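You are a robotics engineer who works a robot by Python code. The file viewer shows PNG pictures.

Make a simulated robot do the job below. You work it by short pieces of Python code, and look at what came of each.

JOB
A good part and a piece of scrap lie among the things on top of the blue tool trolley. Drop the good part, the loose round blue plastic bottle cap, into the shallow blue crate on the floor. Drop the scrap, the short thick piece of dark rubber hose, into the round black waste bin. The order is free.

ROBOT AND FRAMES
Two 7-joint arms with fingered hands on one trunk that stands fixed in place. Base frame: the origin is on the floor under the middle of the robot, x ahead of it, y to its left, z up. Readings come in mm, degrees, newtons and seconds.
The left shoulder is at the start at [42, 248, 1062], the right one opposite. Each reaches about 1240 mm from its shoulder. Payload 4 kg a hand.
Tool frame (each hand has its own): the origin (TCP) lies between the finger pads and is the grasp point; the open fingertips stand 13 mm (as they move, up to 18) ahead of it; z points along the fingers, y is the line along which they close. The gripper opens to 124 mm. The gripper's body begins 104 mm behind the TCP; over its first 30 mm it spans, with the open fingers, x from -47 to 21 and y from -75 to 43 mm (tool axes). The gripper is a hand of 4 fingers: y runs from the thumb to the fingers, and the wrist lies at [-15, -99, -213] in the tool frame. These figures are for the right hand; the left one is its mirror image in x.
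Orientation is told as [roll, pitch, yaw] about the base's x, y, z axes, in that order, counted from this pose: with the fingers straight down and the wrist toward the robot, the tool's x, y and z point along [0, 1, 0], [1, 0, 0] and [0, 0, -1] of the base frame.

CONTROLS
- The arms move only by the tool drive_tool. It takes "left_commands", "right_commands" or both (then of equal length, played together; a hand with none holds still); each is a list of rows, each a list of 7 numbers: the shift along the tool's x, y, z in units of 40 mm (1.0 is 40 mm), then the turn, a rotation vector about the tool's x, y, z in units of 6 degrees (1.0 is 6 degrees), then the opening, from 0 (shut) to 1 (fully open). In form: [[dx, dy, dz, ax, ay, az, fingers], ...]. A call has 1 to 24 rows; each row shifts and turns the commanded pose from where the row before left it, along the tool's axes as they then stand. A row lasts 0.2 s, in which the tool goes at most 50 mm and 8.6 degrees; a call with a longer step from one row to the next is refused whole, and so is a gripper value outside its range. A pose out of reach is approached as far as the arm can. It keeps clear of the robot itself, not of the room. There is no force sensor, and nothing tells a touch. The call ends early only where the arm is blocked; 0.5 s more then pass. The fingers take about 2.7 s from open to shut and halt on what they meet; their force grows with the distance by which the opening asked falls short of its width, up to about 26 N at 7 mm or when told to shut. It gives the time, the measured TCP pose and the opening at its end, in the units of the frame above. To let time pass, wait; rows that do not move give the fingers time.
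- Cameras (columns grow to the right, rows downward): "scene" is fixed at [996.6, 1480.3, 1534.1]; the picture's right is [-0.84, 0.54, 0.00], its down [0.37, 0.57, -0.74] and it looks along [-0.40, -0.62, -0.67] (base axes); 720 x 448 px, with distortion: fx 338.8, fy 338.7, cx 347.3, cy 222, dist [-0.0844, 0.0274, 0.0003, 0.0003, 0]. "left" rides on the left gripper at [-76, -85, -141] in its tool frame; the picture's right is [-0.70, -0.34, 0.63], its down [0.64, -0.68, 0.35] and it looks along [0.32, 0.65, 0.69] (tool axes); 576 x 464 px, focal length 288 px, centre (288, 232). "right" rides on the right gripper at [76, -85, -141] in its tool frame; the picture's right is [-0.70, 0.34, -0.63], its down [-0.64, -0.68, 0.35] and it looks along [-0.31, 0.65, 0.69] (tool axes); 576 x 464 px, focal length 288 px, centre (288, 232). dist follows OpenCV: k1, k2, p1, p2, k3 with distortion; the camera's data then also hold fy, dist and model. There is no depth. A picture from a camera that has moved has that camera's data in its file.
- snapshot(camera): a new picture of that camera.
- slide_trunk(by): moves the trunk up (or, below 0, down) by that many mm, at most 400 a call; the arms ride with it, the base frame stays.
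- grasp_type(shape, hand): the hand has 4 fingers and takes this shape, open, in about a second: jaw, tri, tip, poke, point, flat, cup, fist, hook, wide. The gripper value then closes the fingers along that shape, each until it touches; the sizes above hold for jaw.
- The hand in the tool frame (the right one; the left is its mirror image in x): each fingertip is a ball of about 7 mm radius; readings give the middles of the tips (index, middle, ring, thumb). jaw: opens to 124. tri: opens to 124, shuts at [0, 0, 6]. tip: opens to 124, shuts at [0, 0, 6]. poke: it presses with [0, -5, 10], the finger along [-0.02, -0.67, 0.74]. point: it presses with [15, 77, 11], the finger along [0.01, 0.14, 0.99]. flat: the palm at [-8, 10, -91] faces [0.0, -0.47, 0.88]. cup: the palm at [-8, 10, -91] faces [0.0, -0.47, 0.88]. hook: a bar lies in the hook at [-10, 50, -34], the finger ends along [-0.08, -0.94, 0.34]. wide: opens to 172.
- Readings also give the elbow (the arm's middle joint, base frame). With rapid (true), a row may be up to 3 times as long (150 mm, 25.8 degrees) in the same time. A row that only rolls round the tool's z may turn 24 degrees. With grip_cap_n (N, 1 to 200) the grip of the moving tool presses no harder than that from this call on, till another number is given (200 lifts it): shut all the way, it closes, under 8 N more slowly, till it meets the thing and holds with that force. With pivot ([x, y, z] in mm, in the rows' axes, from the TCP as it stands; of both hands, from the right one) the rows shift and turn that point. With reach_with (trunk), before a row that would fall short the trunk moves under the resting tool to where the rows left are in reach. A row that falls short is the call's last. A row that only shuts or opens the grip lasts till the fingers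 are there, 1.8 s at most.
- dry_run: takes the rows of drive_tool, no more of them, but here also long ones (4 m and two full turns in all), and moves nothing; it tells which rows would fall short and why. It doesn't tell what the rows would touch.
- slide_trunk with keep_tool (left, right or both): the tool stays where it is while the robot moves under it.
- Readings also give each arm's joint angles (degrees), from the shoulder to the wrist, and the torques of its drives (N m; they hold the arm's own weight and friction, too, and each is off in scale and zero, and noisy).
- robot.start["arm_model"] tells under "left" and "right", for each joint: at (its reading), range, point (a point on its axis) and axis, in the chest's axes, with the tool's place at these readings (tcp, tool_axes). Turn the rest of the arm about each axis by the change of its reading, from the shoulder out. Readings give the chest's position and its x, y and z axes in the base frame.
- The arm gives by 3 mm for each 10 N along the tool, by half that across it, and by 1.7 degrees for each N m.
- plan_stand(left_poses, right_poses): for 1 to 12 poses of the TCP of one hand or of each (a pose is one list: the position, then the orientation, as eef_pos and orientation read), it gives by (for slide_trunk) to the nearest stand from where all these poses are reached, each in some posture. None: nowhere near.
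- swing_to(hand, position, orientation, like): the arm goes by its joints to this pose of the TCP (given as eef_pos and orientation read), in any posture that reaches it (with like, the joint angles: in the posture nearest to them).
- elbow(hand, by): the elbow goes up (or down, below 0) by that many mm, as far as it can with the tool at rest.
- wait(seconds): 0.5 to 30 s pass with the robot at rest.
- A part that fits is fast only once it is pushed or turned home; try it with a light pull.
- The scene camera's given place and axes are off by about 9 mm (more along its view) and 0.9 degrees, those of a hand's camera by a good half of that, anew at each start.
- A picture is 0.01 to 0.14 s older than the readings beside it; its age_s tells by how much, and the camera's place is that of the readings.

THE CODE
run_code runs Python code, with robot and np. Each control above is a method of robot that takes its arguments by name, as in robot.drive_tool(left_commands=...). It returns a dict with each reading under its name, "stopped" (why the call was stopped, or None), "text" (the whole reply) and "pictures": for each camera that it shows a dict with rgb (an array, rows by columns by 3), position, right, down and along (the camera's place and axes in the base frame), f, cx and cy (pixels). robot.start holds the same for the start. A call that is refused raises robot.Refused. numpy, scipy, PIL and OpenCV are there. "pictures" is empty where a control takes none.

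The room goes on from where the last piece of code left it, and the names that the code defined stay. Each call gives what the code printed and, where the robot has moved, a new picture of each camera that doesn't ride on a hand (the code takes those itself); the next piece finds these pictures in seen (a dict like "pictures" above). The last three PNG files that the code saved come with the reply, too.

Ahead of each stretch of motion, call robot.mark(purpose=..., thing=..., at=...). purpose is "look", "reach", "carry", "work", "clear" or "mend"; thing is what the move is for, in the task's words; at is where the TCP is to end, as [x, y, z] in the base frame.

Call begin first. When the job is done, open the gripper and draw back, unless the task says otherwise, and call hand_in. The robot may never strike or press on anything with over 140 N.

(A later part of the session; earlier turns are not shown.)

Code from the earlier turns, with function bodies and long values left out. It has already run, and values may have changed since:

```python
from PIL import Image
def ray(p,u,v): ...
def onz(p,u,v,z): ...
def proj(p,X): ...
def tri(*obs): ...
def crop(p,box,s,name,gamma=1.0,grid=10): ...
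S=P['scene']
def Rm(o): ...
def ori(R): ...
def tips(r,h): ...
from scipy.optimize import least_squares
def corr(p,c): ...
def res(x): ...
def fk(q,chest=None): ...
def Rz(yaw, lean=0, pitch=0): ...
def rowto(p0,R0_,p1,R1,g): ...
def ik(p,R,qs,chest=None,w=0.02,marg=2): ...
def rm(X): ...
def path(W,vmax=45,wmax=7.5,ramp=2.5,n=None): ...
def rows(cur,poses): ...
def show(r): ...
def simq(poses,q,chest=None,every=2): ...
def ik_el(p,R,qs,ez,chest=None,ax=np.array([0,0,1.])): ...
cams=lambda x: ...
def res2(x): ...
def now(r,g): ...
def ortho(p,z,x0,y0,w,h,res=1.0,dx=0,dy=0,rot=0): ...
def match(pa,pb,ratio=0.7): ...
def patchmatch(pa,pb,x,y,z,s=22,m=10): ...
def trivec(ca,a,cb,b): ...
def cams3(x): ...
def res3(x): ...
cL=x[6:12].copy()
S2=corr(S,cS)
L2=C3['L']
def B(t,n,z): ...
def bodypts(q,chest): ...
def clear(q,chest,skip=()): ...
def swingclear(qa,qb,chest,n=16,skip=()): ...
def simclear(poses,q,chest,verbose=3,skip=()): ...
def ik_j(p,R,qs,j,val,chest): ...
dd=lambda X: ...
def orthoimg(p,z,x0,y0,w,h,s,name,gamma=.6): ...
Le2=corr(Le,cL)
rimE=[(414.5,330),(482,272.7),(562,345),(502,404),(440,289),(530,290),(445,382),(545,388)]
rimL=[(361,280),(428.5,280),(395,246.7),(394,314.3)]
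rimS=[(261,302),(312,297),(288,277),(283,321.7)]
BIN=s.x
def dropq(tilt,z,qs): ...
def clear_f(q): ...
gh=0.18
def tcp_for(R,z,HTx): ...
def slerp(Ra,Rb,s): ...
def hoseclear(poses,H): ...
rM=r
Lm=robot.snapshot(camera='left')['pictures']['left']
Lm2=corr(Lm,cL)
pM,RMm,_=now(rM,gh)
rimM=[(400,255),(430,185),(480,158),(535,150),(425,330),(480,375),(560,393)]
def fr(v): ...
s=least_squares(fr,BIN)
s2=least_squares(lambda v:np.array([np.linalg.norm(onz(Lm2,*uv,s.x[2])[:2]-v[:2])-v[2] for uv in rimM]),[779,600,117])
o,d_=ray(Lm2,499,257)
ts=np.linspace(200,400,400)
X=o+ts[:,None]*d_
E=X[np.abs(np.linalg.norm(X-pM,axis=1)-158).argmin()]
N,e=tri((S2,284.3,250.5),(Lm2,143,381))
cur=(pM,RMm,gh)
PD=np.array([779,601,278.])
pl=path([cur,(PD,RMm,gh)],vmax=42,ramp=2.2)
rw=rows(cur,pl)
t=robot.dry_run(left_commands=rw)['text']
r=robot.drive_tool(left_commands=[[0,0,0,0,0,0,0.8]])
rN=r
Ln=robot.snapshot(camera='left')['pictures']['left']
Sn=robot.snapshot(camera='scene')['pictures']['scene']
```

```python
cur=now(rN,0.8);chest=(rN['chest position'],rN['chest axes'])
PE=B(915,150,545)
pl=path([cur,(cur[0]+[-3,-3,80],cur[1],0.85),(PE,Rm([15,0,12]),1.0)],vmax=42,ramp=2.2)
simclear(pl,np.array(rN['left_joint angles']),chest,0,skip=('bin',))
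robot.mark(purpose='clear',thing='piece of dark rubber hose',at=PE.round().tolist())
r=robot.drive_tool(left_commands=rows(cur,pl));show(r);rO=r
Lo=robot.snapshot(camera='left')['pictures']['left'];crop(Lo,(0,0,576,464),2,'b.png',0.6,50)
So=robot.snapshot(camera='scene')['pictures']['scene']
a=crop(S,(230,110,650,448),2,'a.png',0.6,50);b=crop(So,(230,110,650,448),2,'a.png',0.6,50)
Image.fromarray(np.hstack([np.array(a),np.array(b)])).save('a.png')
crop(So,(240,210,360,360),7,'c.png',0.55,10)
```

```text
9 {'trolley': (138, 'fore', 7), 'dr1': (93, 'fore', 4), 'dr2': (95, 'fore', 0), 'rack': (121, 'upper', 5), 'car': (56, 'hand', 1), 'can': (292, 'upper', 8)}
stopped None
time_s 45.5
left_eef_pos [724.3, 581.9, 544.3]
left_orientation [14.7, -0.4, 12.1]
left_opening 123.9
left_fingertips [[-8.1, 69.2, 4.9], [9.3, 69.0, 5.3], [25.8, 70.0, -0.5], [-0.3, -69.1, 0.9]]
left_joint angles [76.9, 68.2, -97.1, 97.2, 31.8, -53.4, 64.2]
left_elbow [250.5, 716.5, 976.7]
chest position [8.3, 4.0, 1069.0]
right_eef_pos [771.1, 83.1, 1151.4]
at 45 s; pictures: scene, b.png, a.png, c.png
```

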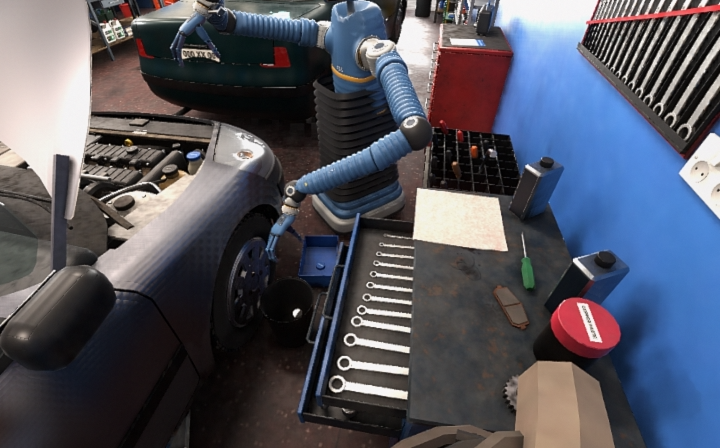

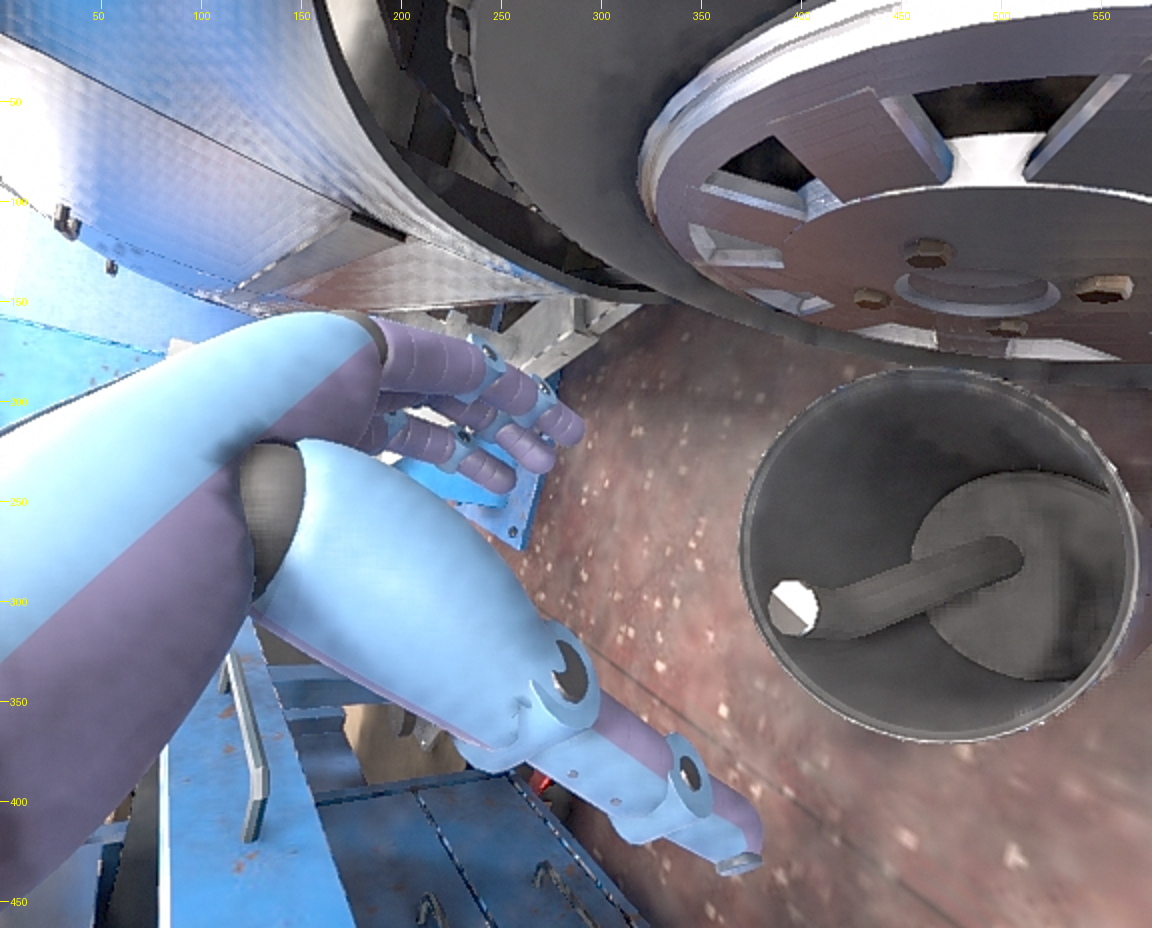

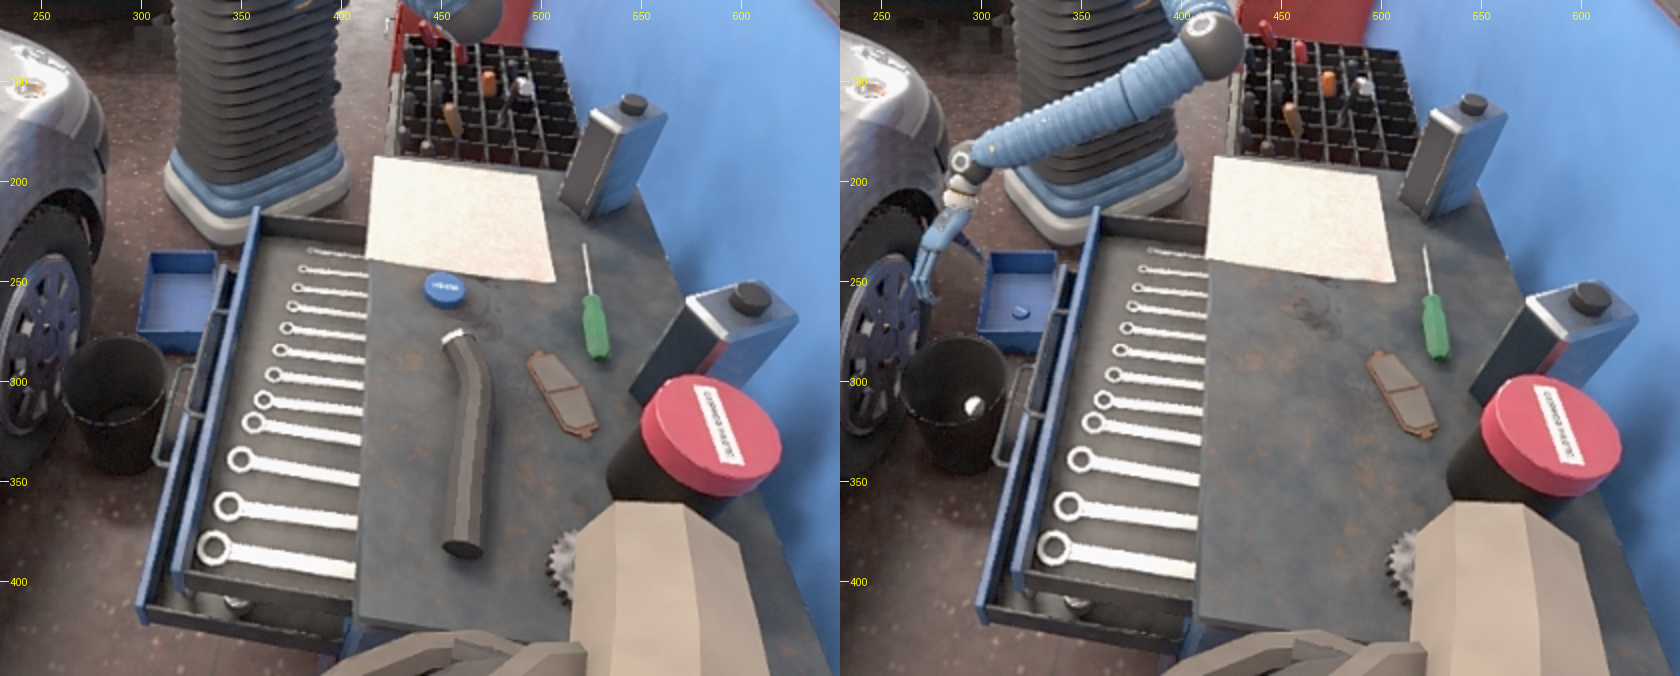

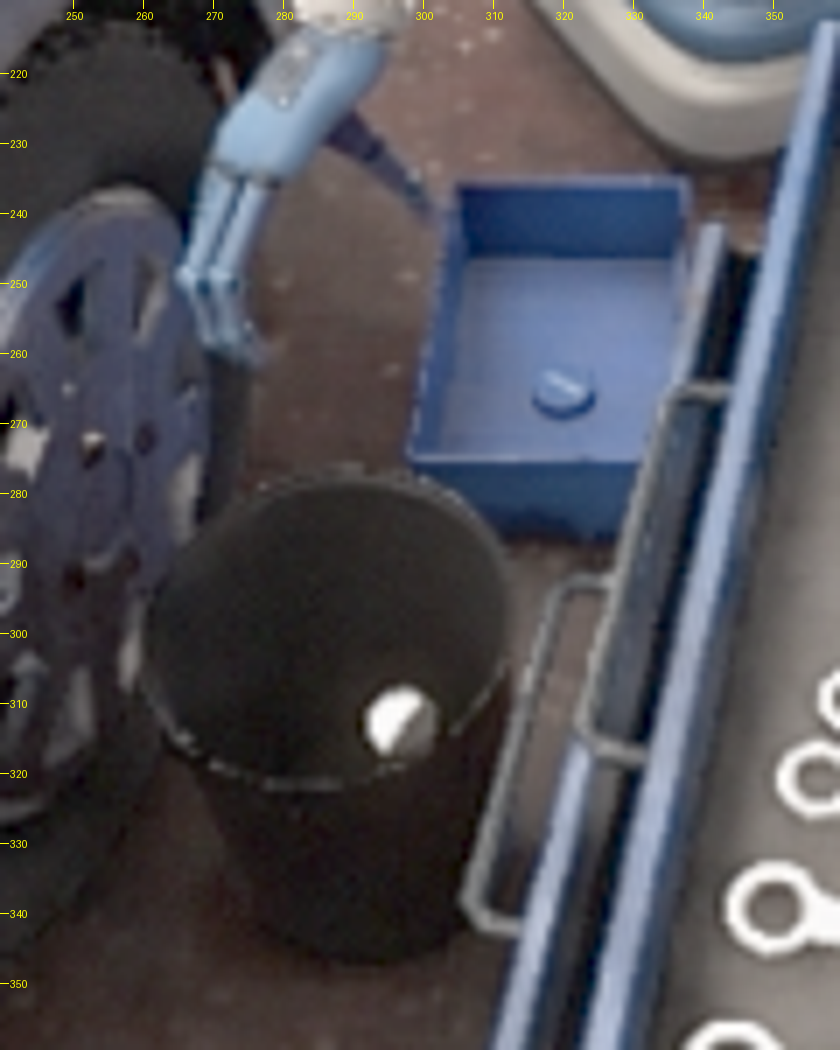

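Request:
hand_in()

```text
Handed in.
```

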